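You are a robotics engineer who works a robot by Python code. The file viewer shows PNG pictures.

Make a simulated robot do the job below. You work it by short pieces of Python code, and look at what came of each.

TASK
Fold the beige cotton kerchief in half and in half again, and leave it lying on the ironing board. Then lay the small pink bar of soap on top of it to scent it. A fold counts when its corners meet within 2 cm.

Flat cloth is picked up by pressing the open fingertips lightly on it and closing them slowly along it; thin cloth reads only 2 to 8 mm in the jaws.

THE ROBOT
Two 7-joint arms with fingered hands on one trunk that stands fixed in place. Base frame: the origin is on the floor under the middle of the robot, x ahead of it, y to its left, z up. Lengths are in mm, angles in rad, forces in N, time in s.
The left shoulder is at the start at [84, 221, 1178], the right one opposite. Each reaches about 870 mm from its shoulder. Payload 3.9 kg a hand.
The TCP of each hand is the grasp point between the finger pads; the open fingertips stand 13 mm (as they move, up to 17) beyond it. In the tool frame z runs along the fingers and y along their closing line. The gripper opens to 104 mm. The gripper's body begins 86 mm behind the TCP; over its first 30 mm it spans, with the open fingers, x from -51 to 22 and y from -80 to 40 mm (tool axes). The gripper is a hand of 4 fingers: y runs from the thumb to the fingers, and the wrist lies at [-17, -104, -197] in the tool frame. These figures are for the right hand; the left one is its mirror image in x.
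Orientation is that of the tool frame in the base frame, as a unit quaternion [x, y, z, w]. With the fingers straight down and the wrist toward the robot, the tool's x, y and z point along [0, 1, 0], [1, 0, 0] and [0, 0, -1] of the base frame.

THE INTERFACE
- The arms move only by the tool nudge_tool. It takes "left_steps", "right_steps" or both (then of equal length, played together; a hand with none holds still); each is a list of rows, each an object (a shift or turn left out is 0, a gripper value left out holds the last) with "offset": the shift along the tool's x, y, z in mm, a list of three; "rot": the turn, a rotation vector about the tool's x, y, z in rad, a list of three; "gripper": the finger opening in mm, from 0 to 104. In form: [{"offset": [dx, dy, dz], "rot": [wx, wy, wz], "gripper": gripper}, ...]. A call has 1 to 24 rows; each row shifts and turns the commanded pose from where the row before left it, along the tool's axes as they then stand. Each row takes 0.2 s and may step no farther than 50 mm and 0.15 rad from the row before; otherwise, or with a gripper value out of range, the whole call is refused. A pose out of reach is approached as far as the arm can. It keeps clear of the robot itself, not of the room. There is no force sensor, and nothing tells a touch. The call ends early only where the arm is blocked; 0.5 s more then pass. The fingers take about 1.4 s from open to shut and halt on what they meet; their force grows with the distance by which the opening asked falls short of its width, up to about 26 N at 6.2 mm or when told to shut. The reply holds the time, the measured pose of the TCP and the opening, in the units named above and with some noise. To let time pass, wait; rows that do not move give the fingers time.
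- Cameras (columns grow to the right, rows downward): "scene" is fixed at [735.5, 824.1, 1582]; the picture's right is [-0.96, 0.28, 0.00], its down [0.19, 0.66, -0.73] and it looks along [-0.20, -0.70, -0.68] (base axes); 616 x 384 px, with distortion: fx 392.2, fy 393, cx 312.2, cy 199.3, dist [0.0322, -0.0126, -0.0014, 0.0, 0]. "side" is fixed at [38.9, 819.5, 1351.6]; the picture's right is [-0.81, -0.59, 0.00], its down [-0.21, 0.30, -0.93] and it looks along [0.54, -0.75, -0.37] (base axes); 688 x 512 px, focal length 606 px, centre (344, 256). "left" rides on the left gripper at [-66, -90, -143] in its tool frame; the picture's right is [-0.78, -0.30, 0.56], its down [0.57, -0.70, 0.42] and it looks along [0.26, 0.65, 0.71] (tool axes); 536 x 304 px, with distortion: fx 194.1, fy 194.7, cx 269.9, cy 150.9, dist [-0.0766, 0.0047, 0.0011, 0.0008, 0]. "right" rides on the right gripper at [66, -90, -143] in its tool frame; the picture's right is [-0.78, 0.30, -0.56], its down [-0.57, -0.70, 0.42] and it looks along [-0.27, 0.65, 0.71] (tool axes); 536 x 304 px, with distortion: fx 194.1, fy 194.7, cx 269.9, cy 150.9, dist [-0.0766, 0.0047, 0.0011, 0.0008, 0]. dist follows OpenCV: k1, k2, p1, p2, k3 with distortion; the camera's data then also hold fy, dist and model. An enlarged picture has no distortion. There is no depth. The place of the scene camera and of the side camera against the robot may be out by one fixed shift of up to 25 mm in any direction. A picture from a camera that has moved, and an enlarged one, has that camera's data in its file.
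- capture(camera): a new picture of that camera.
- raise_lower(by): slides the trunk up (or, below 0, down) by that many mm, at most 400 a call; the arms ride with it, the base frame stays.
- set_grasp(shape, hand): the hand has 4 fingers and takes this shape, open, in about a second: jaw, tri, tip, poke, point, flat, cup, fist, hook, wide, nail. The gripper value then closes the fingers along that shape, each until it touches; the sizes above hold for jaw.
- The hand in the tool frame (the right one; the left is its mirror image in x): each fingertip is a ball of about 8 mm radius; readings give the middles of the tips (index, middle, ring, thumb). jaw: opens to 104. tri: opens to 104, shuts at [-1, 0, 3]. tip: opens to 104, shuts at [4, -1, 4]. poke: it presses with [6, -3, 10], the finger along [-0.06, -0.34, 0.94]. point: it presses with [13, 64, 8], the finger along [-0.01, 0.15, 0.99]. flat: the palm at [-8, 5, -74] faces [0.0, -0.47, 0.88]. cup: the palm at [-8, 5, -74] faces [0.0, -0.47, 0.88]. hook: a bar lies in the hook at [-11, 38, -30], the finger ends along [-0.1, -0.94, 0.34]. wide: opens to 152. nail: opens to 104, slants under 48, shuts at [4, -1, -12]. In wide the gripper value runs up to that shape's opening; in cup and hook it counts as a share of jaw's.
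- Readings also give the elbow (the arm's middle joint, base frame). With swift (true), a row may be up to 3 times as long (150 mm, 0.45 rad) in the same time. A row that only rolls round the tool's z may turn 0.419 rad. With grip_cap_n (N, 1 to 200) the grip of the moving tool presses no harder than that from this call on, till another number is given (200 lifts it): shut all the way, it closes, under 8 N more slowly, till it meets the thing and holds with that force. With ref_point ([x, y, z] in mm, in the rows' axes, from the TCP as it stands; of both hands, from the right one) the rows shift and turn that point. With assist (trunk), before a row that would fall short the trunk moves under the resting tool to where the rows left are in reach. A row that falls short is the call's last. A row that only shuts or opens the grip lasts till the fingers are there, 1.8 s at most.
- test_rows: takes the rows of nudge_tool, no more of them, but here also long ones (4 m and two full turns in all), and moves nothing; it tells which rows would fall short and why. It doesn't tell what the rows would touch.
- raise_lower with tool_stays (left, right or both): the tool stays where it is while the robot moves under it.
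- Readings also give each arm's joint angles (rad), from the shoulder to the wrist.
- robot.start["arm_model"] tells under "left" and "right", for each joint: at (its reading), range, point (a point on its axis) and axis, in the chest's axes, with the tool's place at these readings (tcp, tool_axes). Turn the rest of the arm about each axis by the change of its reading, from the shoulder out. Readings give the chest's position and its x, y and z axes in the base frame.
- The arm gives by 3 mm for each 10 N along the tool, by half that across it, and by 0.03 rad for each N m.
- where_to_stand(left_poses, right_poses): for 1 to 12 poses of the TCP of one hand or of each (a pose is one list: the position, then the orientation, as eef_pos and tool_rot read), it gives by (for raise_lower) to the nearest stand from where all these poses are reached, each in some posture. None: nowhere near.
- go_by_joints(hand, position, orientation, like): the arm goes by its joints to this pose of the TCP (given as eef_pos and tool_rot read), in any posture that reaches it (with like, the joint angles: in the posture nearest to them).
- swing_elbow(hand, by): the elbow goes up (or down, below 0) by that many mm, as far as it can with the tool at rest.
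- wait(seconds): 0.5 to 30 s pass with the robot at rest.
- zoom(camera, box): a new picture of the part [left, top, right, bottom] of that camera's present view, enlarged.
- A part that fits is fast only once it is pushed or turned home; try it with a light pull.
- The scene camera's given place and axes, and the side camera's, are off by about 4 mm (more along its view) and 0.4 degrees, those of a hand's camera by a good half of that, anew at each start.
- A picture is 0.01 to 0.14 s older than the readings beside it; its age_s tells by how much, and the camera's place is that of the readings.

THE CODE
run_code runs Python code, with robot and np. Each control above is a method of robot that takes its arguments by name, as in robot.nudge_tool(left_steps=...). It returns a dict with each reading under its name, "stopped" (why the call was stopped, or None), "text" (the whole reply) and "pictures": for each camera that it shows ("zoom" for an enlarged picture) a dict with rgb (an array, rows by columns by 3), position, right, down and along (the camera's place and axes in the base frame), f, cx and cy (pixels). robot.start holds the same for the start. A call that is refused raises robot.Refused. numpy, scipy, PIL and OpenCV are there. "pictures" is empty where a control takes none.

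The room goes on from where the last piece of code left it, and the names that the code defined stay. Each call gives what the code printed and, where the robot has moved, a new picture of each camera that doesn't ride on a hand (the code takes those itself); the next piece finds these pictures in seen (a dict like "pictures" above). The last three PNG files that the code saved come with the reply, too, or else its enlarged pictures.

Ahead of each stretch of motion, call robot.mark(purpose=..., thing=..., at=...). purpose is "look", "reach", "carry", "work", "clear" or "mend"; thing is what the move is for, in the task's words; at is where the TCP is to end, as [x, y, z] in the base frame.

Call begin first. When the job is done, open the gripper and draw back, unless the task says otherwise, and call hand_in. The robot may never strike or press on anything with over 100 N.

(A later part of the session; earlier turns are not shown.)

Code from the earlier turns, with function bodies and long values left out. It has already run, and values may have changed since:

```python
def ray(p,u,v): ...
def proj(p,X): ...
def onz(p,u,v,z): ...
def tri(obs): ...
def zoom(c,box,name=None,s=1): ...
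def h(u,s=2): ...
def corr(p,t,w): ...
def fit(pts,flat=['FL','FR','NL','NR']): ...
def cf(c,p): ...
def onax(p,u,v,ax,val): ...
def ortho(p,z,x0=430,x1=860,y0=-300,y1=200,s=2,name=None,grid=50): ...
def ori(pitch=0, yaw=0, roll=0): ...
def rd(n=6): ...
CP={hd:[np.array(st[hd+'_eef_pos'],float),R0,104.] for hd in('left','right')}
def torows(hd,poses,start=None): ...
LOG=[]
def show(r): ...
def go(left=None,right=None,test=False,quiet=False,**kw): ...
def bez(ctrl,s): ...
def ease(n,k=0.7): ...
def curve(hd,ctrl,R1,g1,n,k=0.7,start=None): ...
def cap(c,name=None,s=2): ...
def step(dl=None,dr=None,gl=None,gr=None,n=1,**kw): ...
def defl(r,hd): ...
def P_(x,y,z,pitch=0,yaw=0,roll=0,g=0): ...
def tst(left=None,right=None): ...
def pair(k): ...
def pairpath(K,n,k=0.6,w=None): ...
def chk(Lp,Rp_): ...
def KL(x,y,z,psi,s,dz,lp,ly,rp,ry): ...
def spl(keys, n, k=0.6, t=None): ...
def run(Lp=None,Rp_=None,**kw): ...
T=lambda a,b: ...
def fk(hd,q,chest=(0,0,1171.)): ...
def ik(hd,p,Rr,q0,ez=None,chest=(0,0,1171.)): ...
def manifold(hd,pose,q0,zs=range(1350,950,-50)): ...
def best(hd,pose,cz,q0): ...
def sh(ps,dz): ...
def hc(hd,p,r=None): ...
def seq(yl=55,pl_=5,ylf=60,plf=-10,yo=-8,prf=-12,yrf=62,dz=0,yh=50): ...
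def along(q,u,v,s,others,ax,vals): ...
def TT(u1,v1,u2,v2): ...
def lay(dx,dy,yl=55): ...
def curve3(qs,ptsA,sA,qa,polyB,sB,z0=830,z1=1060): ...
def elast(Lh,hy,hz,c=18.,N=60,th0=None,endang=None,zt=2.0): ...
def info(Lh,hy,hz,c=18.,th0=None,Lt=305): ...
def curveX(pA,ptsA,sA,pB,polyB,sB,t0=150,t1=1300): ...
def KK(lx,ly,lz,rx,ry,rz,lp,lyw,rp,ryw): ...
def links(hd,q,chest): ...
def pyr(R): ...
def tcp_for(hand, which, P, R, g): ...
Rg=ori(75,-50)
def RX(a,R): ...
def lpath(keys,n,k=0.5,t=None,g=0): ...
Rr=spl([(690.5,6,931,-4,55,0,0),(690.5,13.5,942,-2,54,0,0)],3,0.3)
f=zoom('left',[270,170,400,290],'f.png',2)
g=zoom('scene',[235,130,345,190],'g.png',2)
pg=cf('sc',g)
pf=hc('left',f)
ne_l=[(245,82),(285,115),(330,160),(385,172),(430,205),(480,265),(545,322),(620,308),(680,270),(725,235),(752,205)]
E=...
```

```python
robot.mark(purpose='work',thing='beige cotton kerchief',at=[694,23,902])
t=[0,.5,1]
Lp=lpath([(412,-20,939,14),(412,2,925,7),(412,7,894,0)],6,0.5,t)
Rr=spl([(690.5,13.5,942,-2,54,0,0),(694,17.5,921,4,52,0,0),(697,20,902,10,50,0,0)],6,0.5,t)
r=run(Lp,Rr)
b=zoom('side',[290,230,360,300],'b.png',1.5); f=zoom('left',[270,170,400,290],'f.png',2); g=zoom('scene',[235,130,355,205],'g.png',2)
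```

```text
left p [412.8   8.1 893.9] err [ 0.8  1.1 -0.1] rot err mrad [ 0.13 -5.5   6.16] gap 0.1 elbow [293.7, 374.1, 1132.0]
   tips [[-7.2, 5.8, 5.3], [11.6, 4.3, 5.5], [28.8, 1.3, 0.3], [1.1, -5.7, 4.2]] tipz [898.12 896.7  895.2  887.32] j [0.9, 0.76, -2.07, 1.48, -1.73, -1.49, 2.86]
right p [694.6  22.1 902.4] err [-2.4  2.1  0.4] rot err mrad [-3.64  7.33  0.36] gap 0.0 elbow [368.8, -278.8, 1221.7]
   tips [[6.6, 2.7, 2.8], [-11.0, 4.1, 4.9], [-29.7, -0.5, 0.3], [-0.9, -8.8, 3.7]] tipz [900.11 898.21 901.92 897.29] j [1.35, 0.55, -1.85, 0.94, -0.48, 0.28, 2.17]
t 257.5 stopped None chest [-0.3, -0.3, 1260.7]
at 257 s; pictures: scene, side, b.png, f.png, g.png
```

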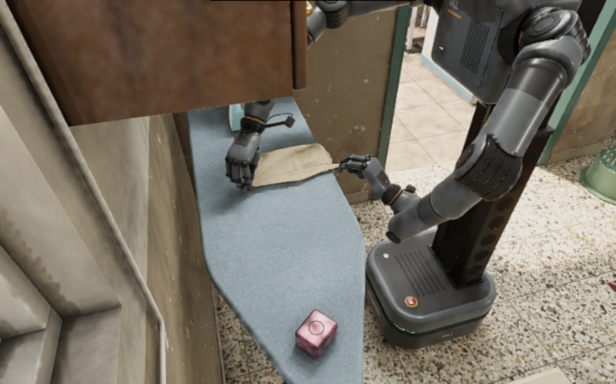

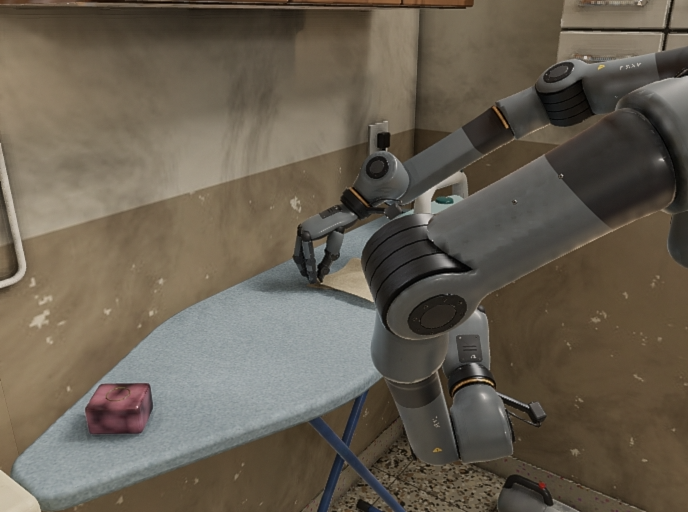

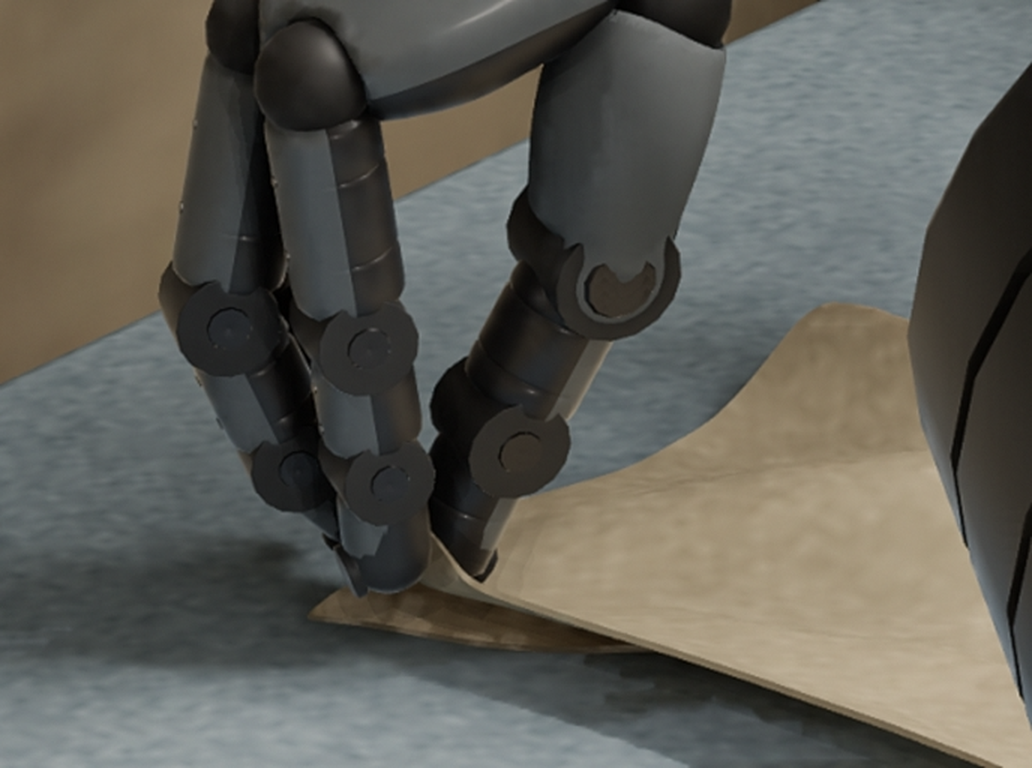

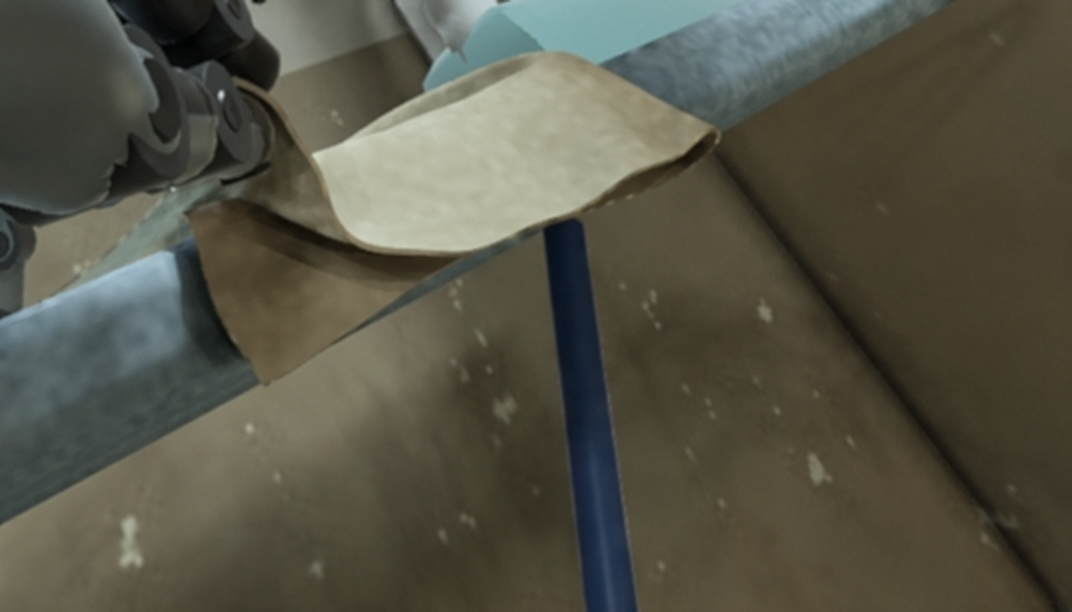

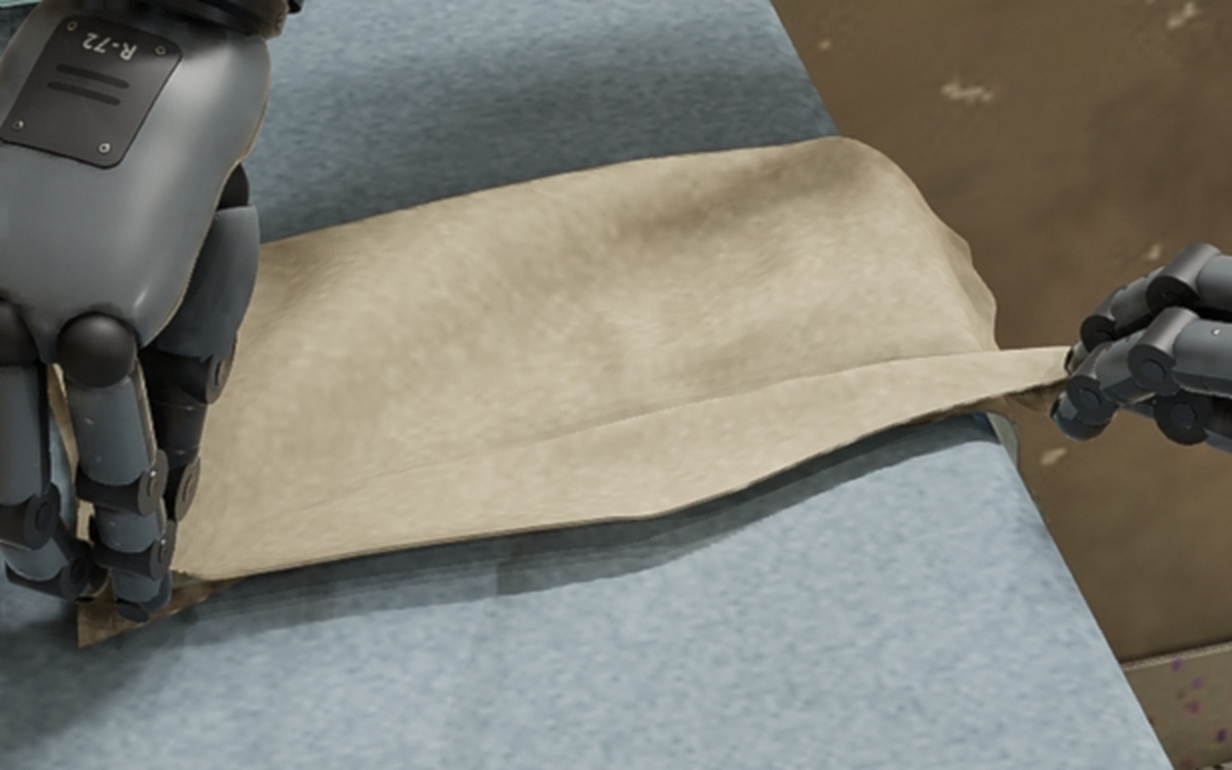

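```python
pg=cf('sc',g); pf=hc('left',f); pb=cf('sd',b)
print('Bf',onz(pg,h(80),h(647),882.5))
for z in (886,893): print(z,[onz(pg,h(u),h(v),z).round(0)[:2] for u,v in [(200,580),(400,548),(650,517),(800,462),(950,412)]])
print('fold',[onz(pg,h(u),h(v),895).round(0)[:2] for u,v in [(262,243),(400,210),(600,166),(820,139)]])
print('far fold end',onz(pb,h(830,1.5),h(304,1.5),896))
for (u,v) in [(245,82),(290,125),(322,180),(350,238),(420,255),(490,250),(580,212),(660,168),(718,133)]:
    s=''
    for x in (410,420,430):
        X=onax(pf,h(u),h(v),0,x); q=(proj(pg,X[None])[0]+.5)*2-.5
        s+=f' | {X[1]:.0f},{X[2]:.0f} d{np.hypot(450-x,882-X[2]):.0f} @{q[0]:.0f},{q[1]:.0f}'
    print((u,v),s)
print('Bn',[onax(pf,h(266),h(385),0,x).round(0) for x in (434,438,442)])
a=zoom('right',[215,140,315,240],'a.png',2); c=zoom('scene',[315,150,355,190],'c.png',1.5); d=cap('right','d.png')
```

```text
Bf [707.84  31.58 882.5 ]
886 [array([674.,  18.]), array([621.,  20.]), array([555.,  27.]), array([510.,  16.]), array([465.,   7.])]
893 [array([675.,  27.]), array([622.,  29.]), array([557.,  35.]), array([513.,  24.]), array([468.,  15.])]
fold [array([ 632., -110.]), array([ 591., -115.]), array([ 531., -119.]), array([ 466., -115.])]
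far fold end [ 698.71 -110.29  896.  ]
(245, 82)  | 2,894 d42 @1134,343 | -4,898 d34 @1094,327 | -10,901 d28 @1053,312
(290, 125)  | -3,883 d40 @1126,365 | -9,886 d30 @1086,351 | -15,888 d21 @1045,337
(322, 180)  | -3,871 d42 @1123,398 | -9,873 d31 @1083,386 | -15,875 d21 @1042,375
(350, 238)  | -3,859 d46 @1122,432 | -9,860 d37 @1081,422 | -15,861 d29 @1041,413
(420, 255)  | -15,851 d50 @1106,428 | -21,852 d43 @1065,419 | -28,852 d36 @1025,409
(490, 250)  | -29,846 d54 @1088,410 | -37,847 d46 @1047,399 | -45,847 d40 @1005,389
(580, 212)  | -55,845 d55 @1059,363 | -64,845 d48 @1017,349 | -73,845 d42 @975,336
(660, 168)  | -82,845 d54 @1029,308 | -93,845 d48 @986,292 | -104,845 d42 @943,275
(718, 133)  | -105,846 d54 @1005,262 | -118,846 d47 @960,243 | -130,846 d41 @917,224
Bn [array([434.,  15., 845.]), array([438.,  13., 845.]), array([442.,  11., 845.])]
at 257 s; pictures: a.png, c.png, d.png
```

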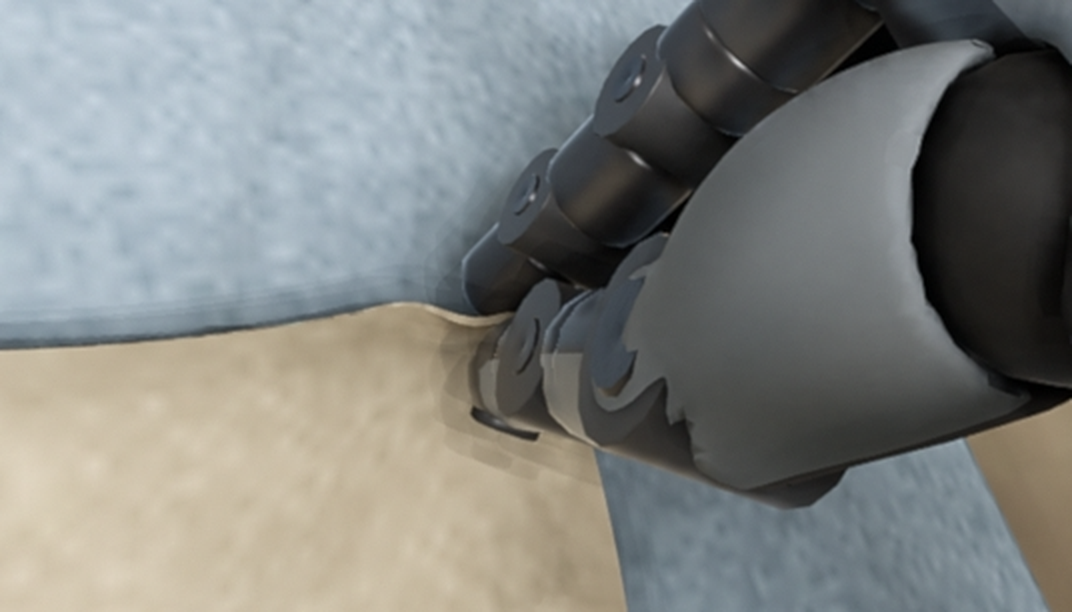

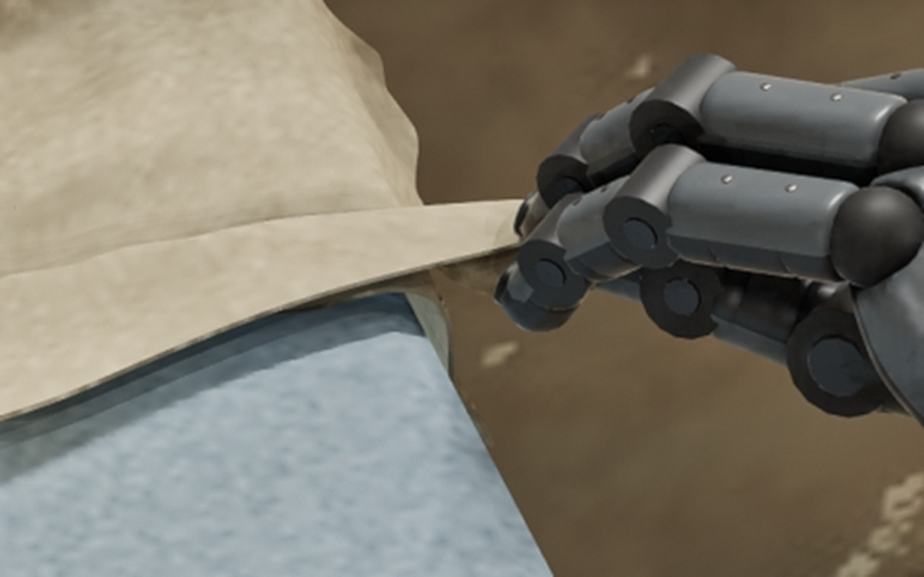

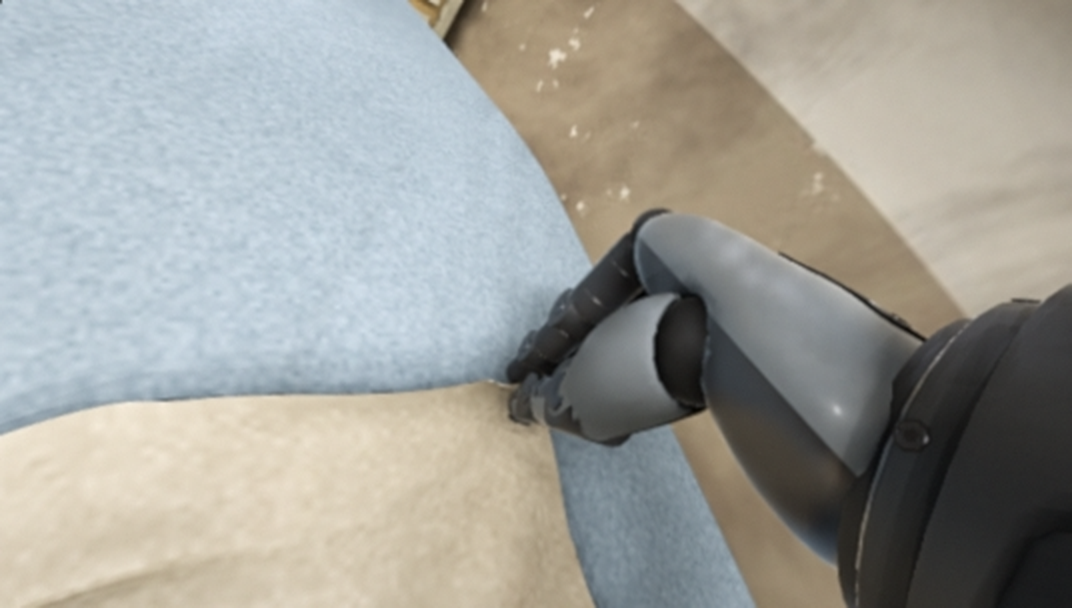

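```python
robot.mark(purpose='clear',thing='beige cotton kerchief',at=[686,11,898])
Rq=ori(10,50); hv=Rq.apply([0,1,0]); hh=np.array([hv[0],hv[1],0]); p0=np.array([697,20,902.])
Rr=[(p0-hh*4+[0,0,1],Rq,0),(p0-hh*8+[0,0,2],Rq,8),(p0-hh*11.5+[0,0,2.5],Rq,16),(p0-hh*13.5+[0,0,2],Rq,24),(p0-hh*13.5+[0,0,-1.5],Rq,24),(p0-hh*13.5+[0,0,-4.5],Rq,24)]
r=run(None,Rr)
b=zoom('side',[290,240,360,310],'b.png',1.5); a=zoom('right',[215,140,315,240],'a.png',2); g=zoom('scene',[228,160,278,200],'g.png',1.5)
```

```text
left p [411.    7.4 894.1] err [-1.   0.4  0.1] rot err mrad [-2.03 -4.21  1.96] gap 0.1 elbow [290.5, 374.2, 1127.9]
   tips [[-7.2, 5.8, 5.3], [11.5, 1.9, 3.9], [28.8, 1.3, 0.3], [1.1, -5.7, 4.2]] tipz [898.35 894.97 895.34 887.52] j [0.9, 0.76, -2.08, 1.48, -1.73, -1.49, 2.86]
right p [687.3  11.7 898.6] err [-1.15  1.88  1.1 ] rot err mrad [-5.52  1.66 -0.81] gap 24.5 elbow [363.4, -293.9, 1225.9]
   tips [[8.2, 17.9, 4.4], [-11.7, 21.0, 2.8], [-31.1, 17.2, 0.6], [-0.6, -16.3, 1.8]] tipz [897.26 899.4  900.98 894.08] j [1.34, 0.59, -1.85, 1.0, -0.5, 0.25, 2.16]
t 259.2 stopped None chest [-0.3, 0.1, 1260.6]
at 260 s; pictures: scene, side, b.png, a.png, g.png
```

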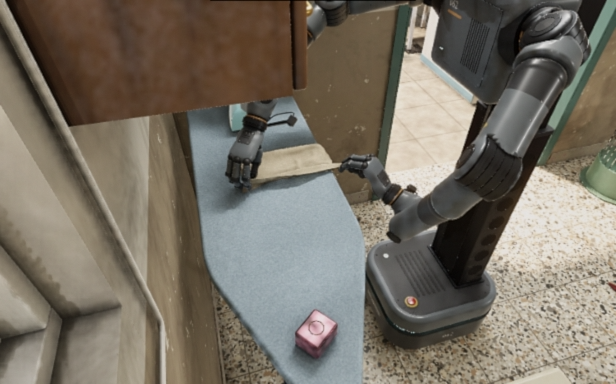

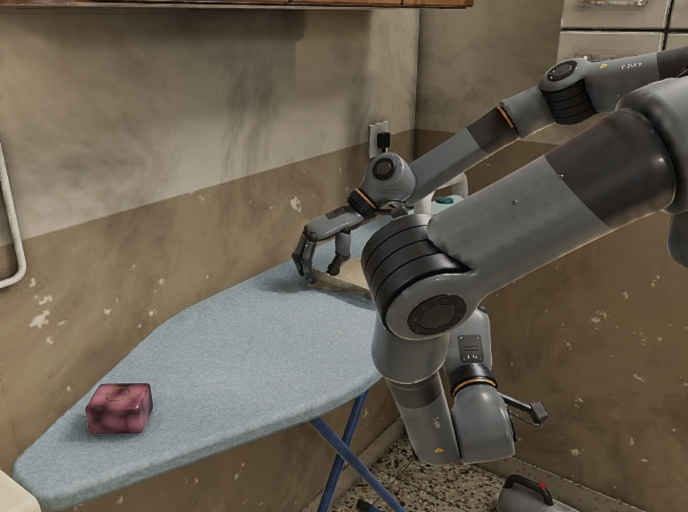

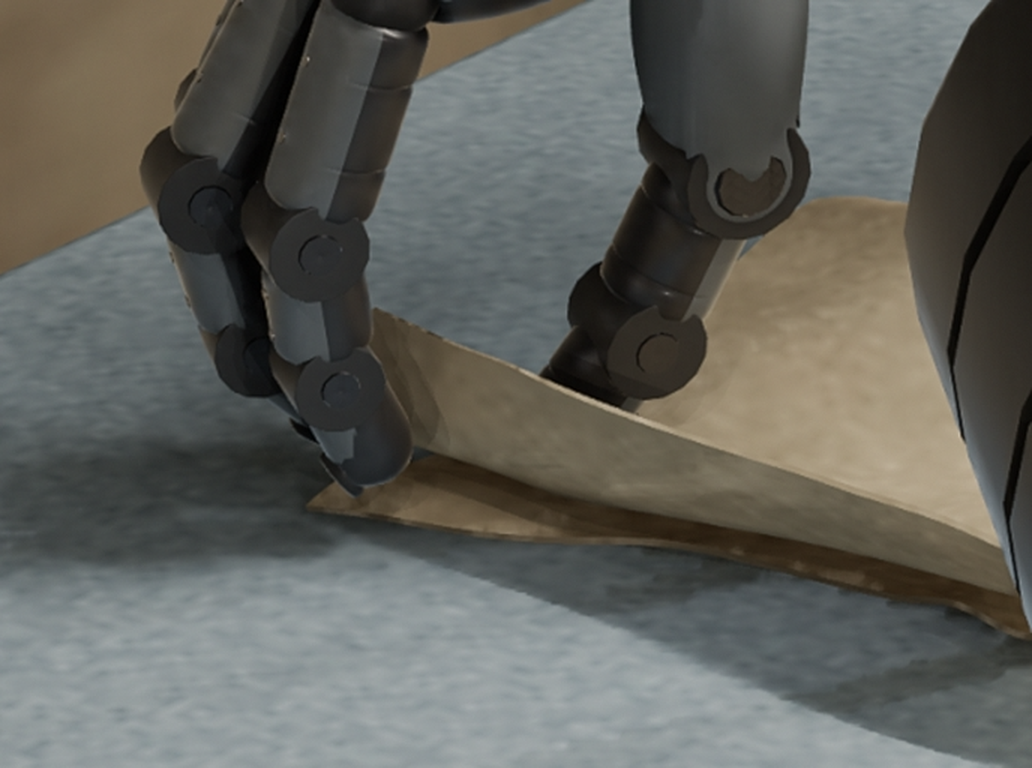

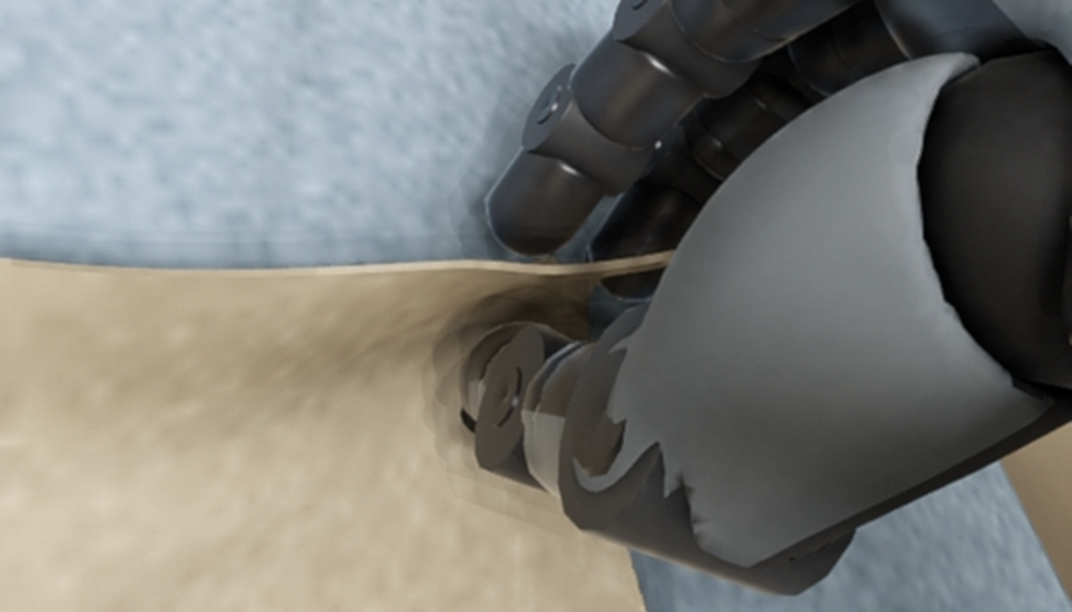

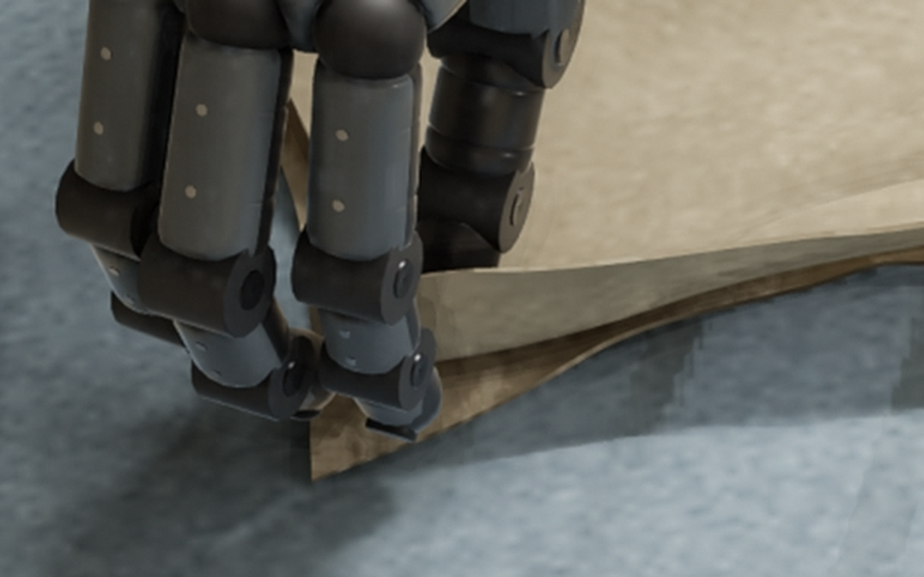

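```python
p1=CP['right'][0].copy()
Rr=[(p1+hv*4,Rq,24),(p1+hv*8,Rq,32),(p1+hv*12,Rq,40),(p1+hv*15,Rq,48),(p1+hv*15,Rq,54)]
r=run(None,Rr)
b=zoom('side',[280,240,350,310],'b.png',1.5); a=zoom('right',[215,130,315,230],'a.png',2); g=zoom('scene',[228,165,278,205],'g.png',1.5)
```

```text
left p [410.7   8.4 894.3] err [-1.3  1.4  0.3] rot err mrad [-1.43 -2.3   0.27] gap 0.1 elbow [290.5, 374.2, 1127.9]
   tips [[-7.2, 5.8, 5.3], [11.7, 1.0, 2.9], [28.8, 1.3, 0.3], [1.1, -5.7, 4.2]] tipz [898.54 894.53 895.5  887.71] j [0.9, 0.76, -2.08, 1.48, -1.73, -1.49, 2.85]
right p [698.3  25.2 902.1] err [0.35 4.07 2.  ] rot err mrad [-6.21 -0.21 -0.97] gap 54.2 elbow [367.4, -277.9, 1219.4]
   tips [[9.2, 33.6, 4.1], [-11.4, 37.0, 4.2], [-33.1, 33.8, 0.5], [0.1, -34.8, 3.0]] tipz [903.7  904.26 907.46 893.26] j [1.35, 0.54, -1.85, 0.92, -0.48, 0.28, 2.16]
t 261.4 stopped None chest [-0.2, 0.1, 1260.6]
at 262 s; pictures: scene, side, b.png, a.png, g.png
```

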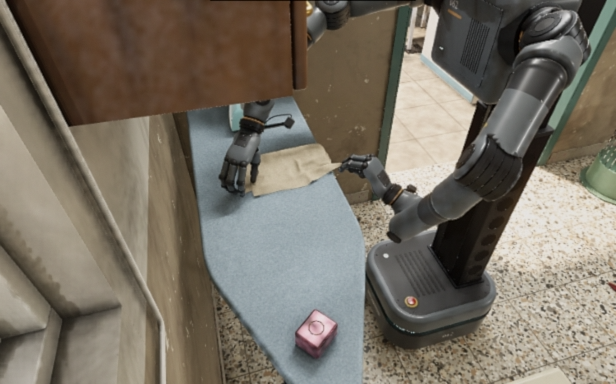

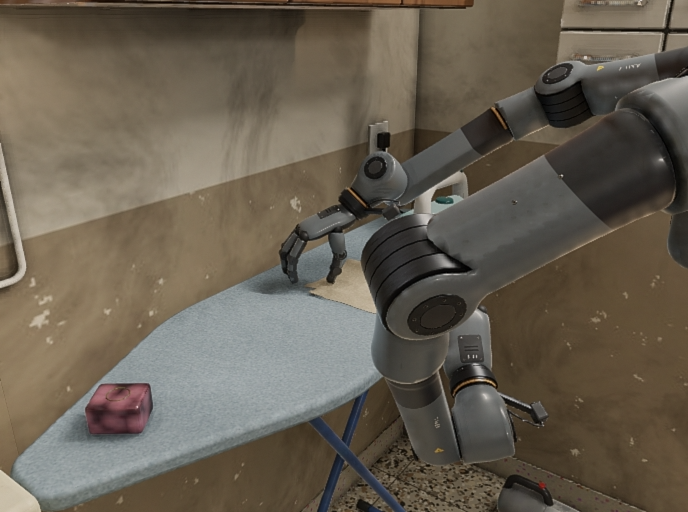

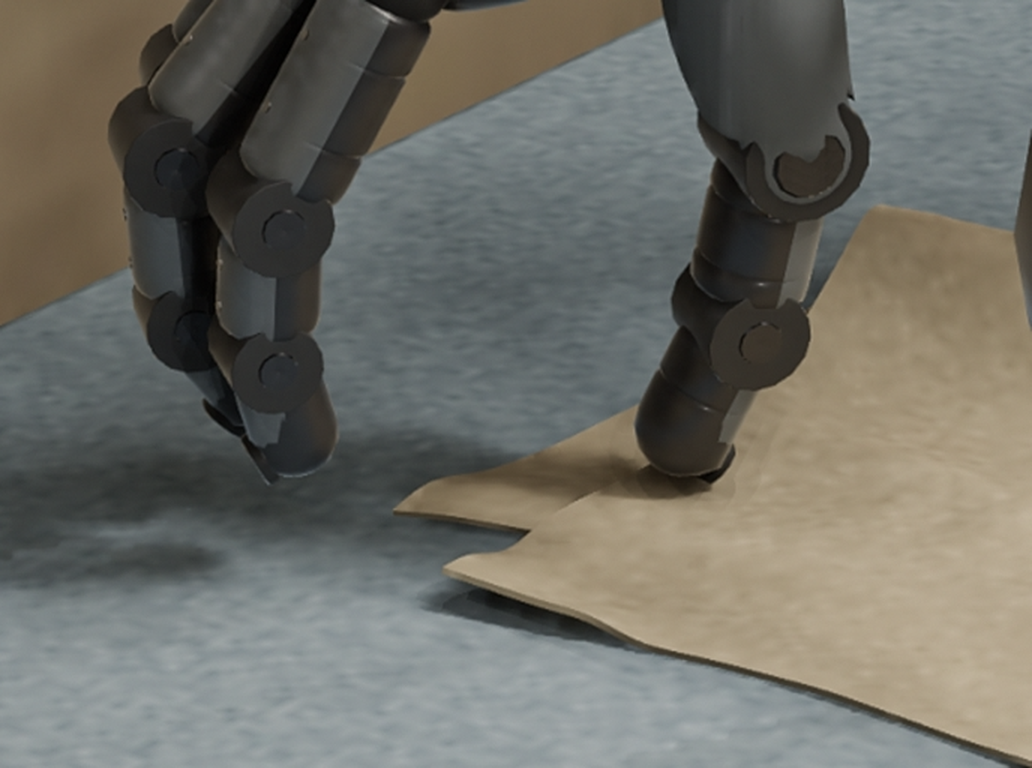

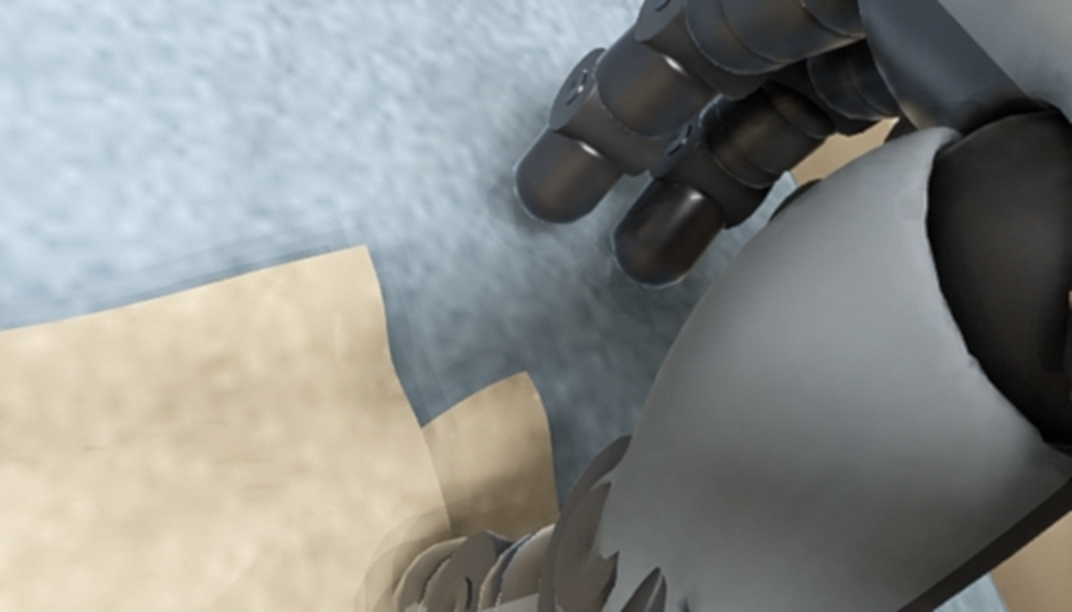

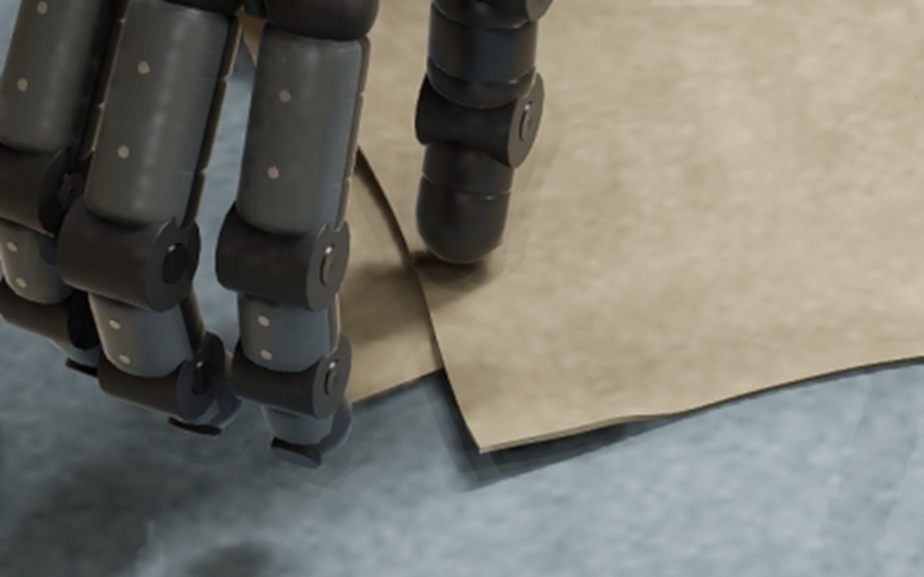

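```python
pb=cf('sd',b); pa=hc('right',a); pg=cf('sc',g)
print('Tf',tri([(pb,h(444,1.5),h(570,1.5)),(pa,h(366),h(245)),(pg,h(480,1.5),h(449,1.5))]))
print('Bf',tri([(pb,h(393,1.5),h(512,1.5)),(pa,h(526),h(372))]))
print('far fold end',onz(pb,h(876,1.5),h(206,1.5),893))
e=cap('right','e.png'); f=zoom('left',[270,170,400,290],'f.png',2); g2=zoom('scene',[235,130,355,205],'g2.png',2)
```

```text
Tf (array([681.31,  55.7 , 886.7 ]), [0.7, 0.5, 0.5])
Bf (array([710.42,  33.13, 881.24]), [0.8, 0.8])
far fold end [ 709.19 -104.87  893.  ]
at 262 s; pictures: e.png, f.png, g2.png
```

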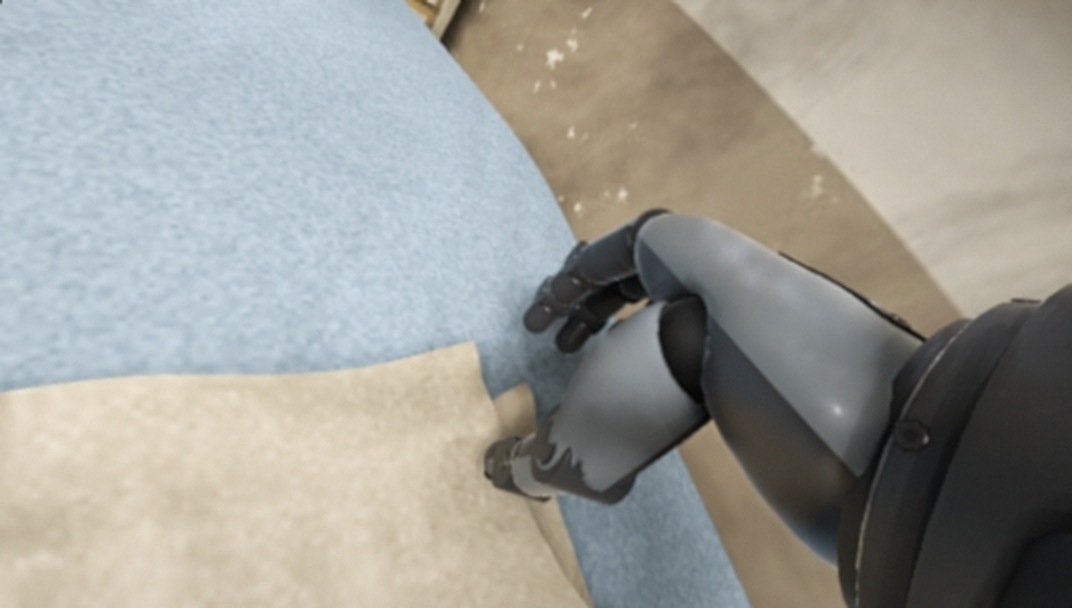

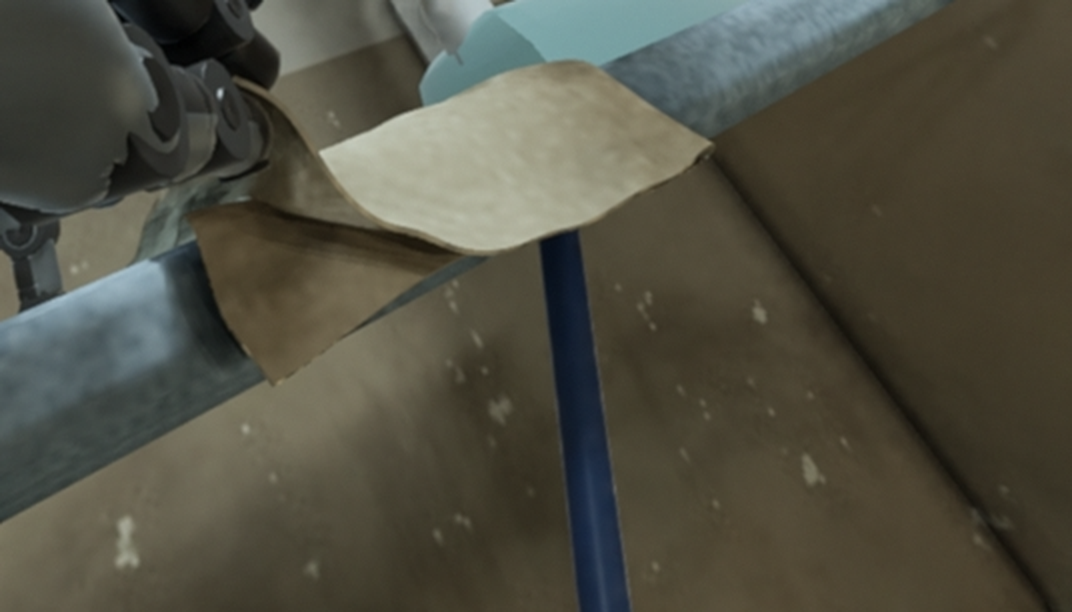

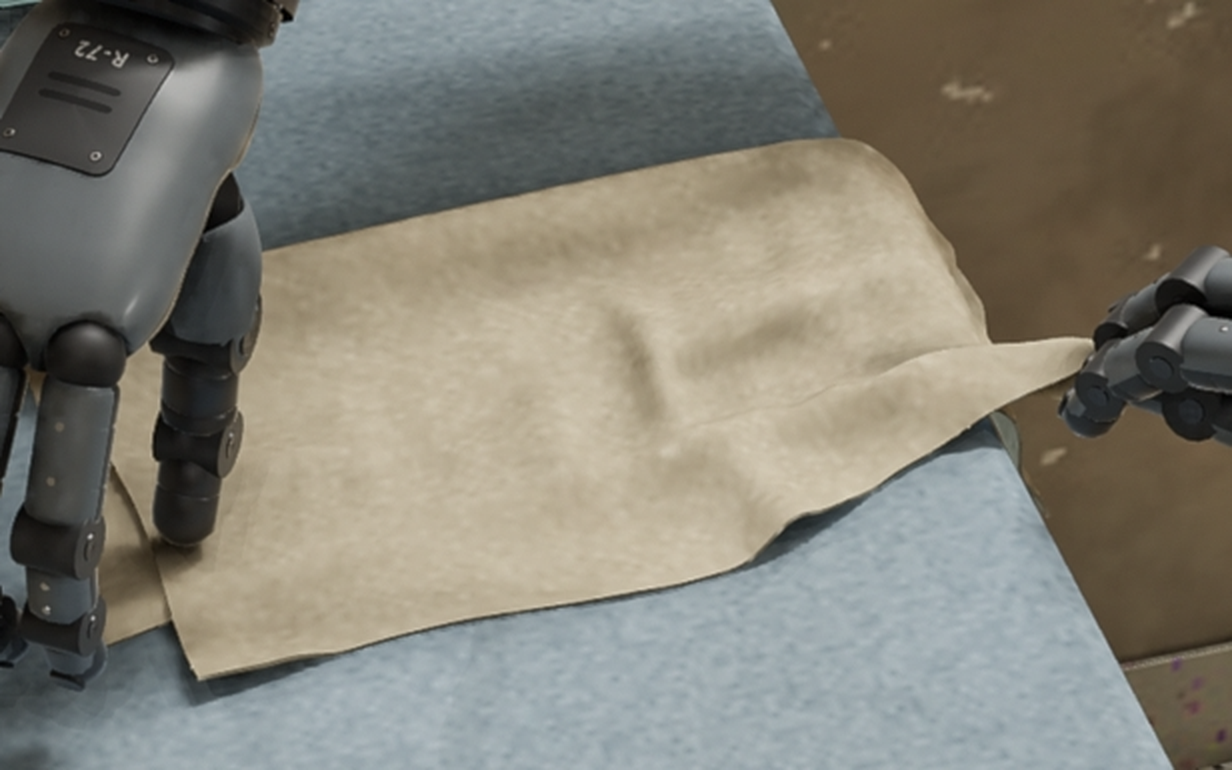

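```python
pg=cf('sc',g2); pe=hc('right',e)
print('top edge sc',[onz(pg,h(u),h(v),884).round(0)[:2].tolist() for u,v in [(197,679),(300,658),(400,636),(480,617),(600,597),(700,577),(750,562)]])
print('top edge rc',[onz(pe,h(u),h(v),884).round(0)[:2].tolist() for u,v in [(474,342),(400,361),(320,372),(240,374),(150,375),(80,384),(5,391)]])
print('far edge rc',[onz(pe,h(u),h(v),885).round(0)[:2].tolist() for u,v in [(474,342),(481,375),(493,400),(503,430),(530,505),(560,560),(590,605)]])
print('raised part',[[onz(pg,h(u),h(v),z).round(0).tolist() for z in (886,895)] for u,v in [(795,520),(860,492),(930,452),(990,415)]])
print(robot.start['text'][:1500])
```

```text
top edge sc [[681.0, 54.0], [655.0, 53.0], [628.0, 52.0], [607.0, 51.0], [575.0, 52.0], [548.0, 52.0], [534.0, 50.0]]
top edge rc [[683.0, 56.0], [643.0, 49.0], [612.0, 46.0], [587.0, 47.0], [564.0, 48.0], [548.0, 46.0], [531.0, 45.0]]
far edge rc [[682.0, 56.0], [680.0, 38.0], [682.0, 26.0], [683.0, 12.0], [684.0, -21.0], [690.0, -45.0], [697.0, -65.0]]
raised part [[[518.0, 39.0, 886.0], [521.0, 49.0, 895.0]], [[498.0, 33.0, 886.0], [502.0, 43.0, 895.0]], [[475.0, 22.0, 886.0], [479.0, 32.0, 895.0]], [[455.0, 11.0, 886.0], [458.0, 22.0, 895.0]]]
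time_s: 0.0
left_eef_pos: [473.4, 368.4, 1266.5]
left_tool_rot: [0.708, 0.707, 0.0, 0.0]
left_finger_gap: 103.5
left_shape: jaw
left_fingertips: [[-11.9, 58.7, 3.6], [11.1, 60.6, 3.7], [35.2, 59.9, -0.5], [0.2, -60.4, 1.0]]
left_joint angles: [0.756, 1.307, 0.244, 2.025, 1.408, -2.004, 0.599]
left_elbow: [205.4, 483.6, 1165.2]
right_eef_pos: [617.4, -121.2, 1185.0]
right_tool_rot: [0.707, 0.707, -0.001, 0.0]
right_finger_gap: 103.6
right_shape: jaw
right_fingertips: [[11.5, 59.0, 2.6], [-10.4, 59.8, 3.8], [-34.9, 59.7, -0.1], [0.0, -60.1, 1.1]]
right_joint angles: [1.194, 0.691, -0.478, 1.801, 0.843, -1.915, 0.871]
right_elbow: [349.4, -335.6, 1140.9]
trunk travel left (down, up): [-625.0, 315.0]
chest position: [0.2, -0.5, 1171.0]
chest axes: [[1.0, 0.0, -0.0002], [0.0, 1.0, -0.0001], [0.0002, 0.0001, 1.0]]
at 262 s; pictures: none, as the robot has not moved
```

```python
def up(ps,dz): return [(p[0]+[0,0,dz],p[1],p[2]) for p in ps]
Rs=[P_(640,25,950,0,56,0,54),P_(540,20,965,-10,62,0,70),P_(462,20,912,-20,65,0,70),P_(560,8,912,-20,62,0,70),P_(655,8,912,-20,58,0,70),P_(670,38,899,-15,56,0,0),P_(684,-45,1005,0,56,0,0),P_(686,-135,1012,6,60,0,0),P_(690,-72,986,0,59,0,0),P_(690,0,932,-10,56,0,0),P_(690,10,899,-15,56,0,0)]
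LL=lambda x,y,z,th:(np.array([x,y,z],float),RX(th,Rg),0)
Ls=[LL(412,7,894,0),LL(405,15,950,10),LL(405,15,950,10),LL(405,15,950,10),LL(405,15,950,10),LL(405,15,950,10),LL(411,-45,998,28),LL(409,-145,1016,45),LL(411,-86,990,37),LL(412,-20,940,14),LL(410,12,893,0)]
tst(up(Ls,85),up(Rs,85))
```

```text
every row is in reach
at 262 s; pictures: scene, side
```

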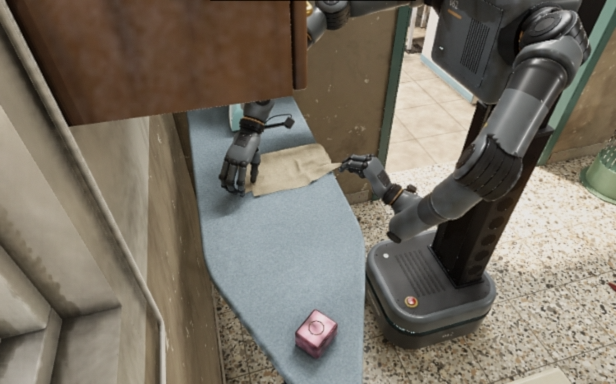

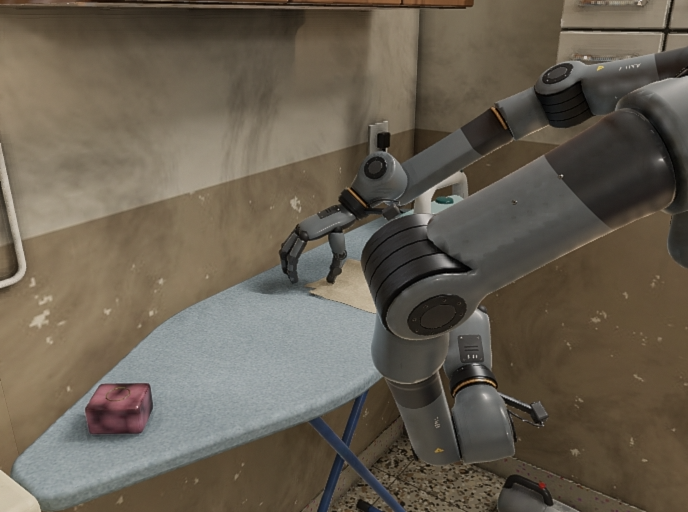

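```python
robot.mark(purpose='mend',thing='beige cotton kerchief',at=[520,35,965])
pR=CP['right'][0]
Rr=spl([(*pR,10,50,0,54),(692,22,925,7,51,0,58),(620,28,958,-4,57,0,66),(520,35,965,-15,64,0,72)],10,0.5,t=[0,.2,.6,1])
Lp=lpath([(412,7,894,0),(410,10,915,4),(404,16,945,10)],10,0.5)
r=run(Lp,Rr)
r=robot.raise_lower(by=-85,tool_stays='both'); print(r['text'][:900]); LOG.append(r)
r=robot.set_grasp(shape='tip',hand='right'); print(r['text'][:1200]); LOG.append(r)
a=zoom('side',[330,180,530,360],'a.png',1.5); g2=zoom('scene',[235,110,365,205],'g2.png',2); e=cap('right','e.png')
```

```text
left p [403.4  16.9 944.2] err [-0.6  0.9 -0.8] rot err mrad [-2.75  0.72 -1.58] gap 0.1 elbow [289.3, 413.7, 1191.4]
   tips [[-7.2, 5.8, 5.3], [11.7, 1.0, 2.9], [28.8, 1.3, 0.3], [1.1, -5.7, 4.2]] tipz [946.71 945.29 948.43 937.49] j [1.06, 0.98, -2.12, 1.82, -1.7, -1.3, 2.68]
right p [518.4  38.6 965.4] err [-1.6  3.6  0.4] rot err mrad [-0.27 -2.7   0.37] gap 70.9 elbow [360.7, -240.9, 1392.9]
   tips [[10.7, 43.5, 3.8], [-11.1, 42.9, 4.1], [-32.6, 42.5, 0.1], [-0.4, -44.3, 3.1]] tipz [950.48 950.4  954.43 973.83] j [1.97, 0.57, -2.28, 1.52, -0.63, 0.45, 2.68]
t 264.2 stopped None chest [-0.4, 0.2, 1260.6]
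time_s: 266.1
left_eef_pos: [403.9, 16.8, 942.7]
left_tool_rot: [0.792, 0.252, 0.23, 0.507]
left_finger_gap: 0.1
left_shape: jaw
left_fingertips: [[-7.2, 5.8, 5.3], [11.7, 1.0, 2.9], [28.8, 1.3, 0.3], [1.1, -5.7, 4.2]]
left_joint angles: [1.236, 1.169, -2.14, 2.087, -1.644, -1.201, 2.648]
left_elbow: [279.4, 437.7, 1169.4]
right_eef_pos: [519.2, 38.6, 965.9]
right_tool_rot: [0.223, 0.966, -0.127, -0.028]
right_finger_gap: 70.9
right_shape: jaw
right_fingertips: [[10.7, 43.5, 3.8], [-10.2, 44.4, 3.6], [-32.6, 42.5, 0.1], [-0.4, -44.3, 3.1]]
right_joint angles: [2.115, 0.674, -2.232, 1.573, -0.602, 0.593, 2.688]
right_elbow: [337.1, -256.6, 1357.0]
trunk travel left (down, up): [-629.0, 311.0]
chest position: [0.2, -0.0, 1175.2]
chest axes: [[1.0, 0.0, -0.0002], [0.0, 1.0, -0.0001], [0.0002, 0.0001, 1.0]]
time_s: 267.0
left_eef_pos: [403.8, 16.7, 942.2]
left_tool_rot: [0.792, 0.252, 0.23, 0.507]
left_finger_gap: 0.1
left_shape: jaw
left_fingertips: [[-7.2, 5.8, 5.3], [11.7, 1.0, 2.9], [28.8, 1.3, 0.3], [1.1, -5.7, 4.2]]
left_joint angles: [1.236, 1.168, -2.14, 2.086, -1.644, -1.203, 2.648]
left_elbow: [277.5, 438.6, 1170.1]
right_eef_pos: [519.5, 39.3, 965.0]
right_tool_rot: [0.223, 0.966, -0.127, -0.028]
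right_finger_gap: 91.2
right_shape: tip
right_fingertips: [[11.8, 57.8, 3.1], [-11.2, -4.2, -40.8], [-30.1, -7.0, -50.6], [0.6, -60.5, 0.6]]
right_joint angles: [2.115, 0.674, -2.234, 1.573, -0.602, 0.593, 2.688]
right_elbow: [337.1, -256.6, 1357.0]
trunk travel left (down, up): [-629.0, 311.0]
chest position: [0.2, -0.0, 1175.2]
chest axes: [[1.0, 0.0, -0.0002], [0.0, 1.0, -0.0001], [0.0002, 0.0001, 1.0]]
at 267 s; pictures: scene, side, a.png, g2.png, e.png
```

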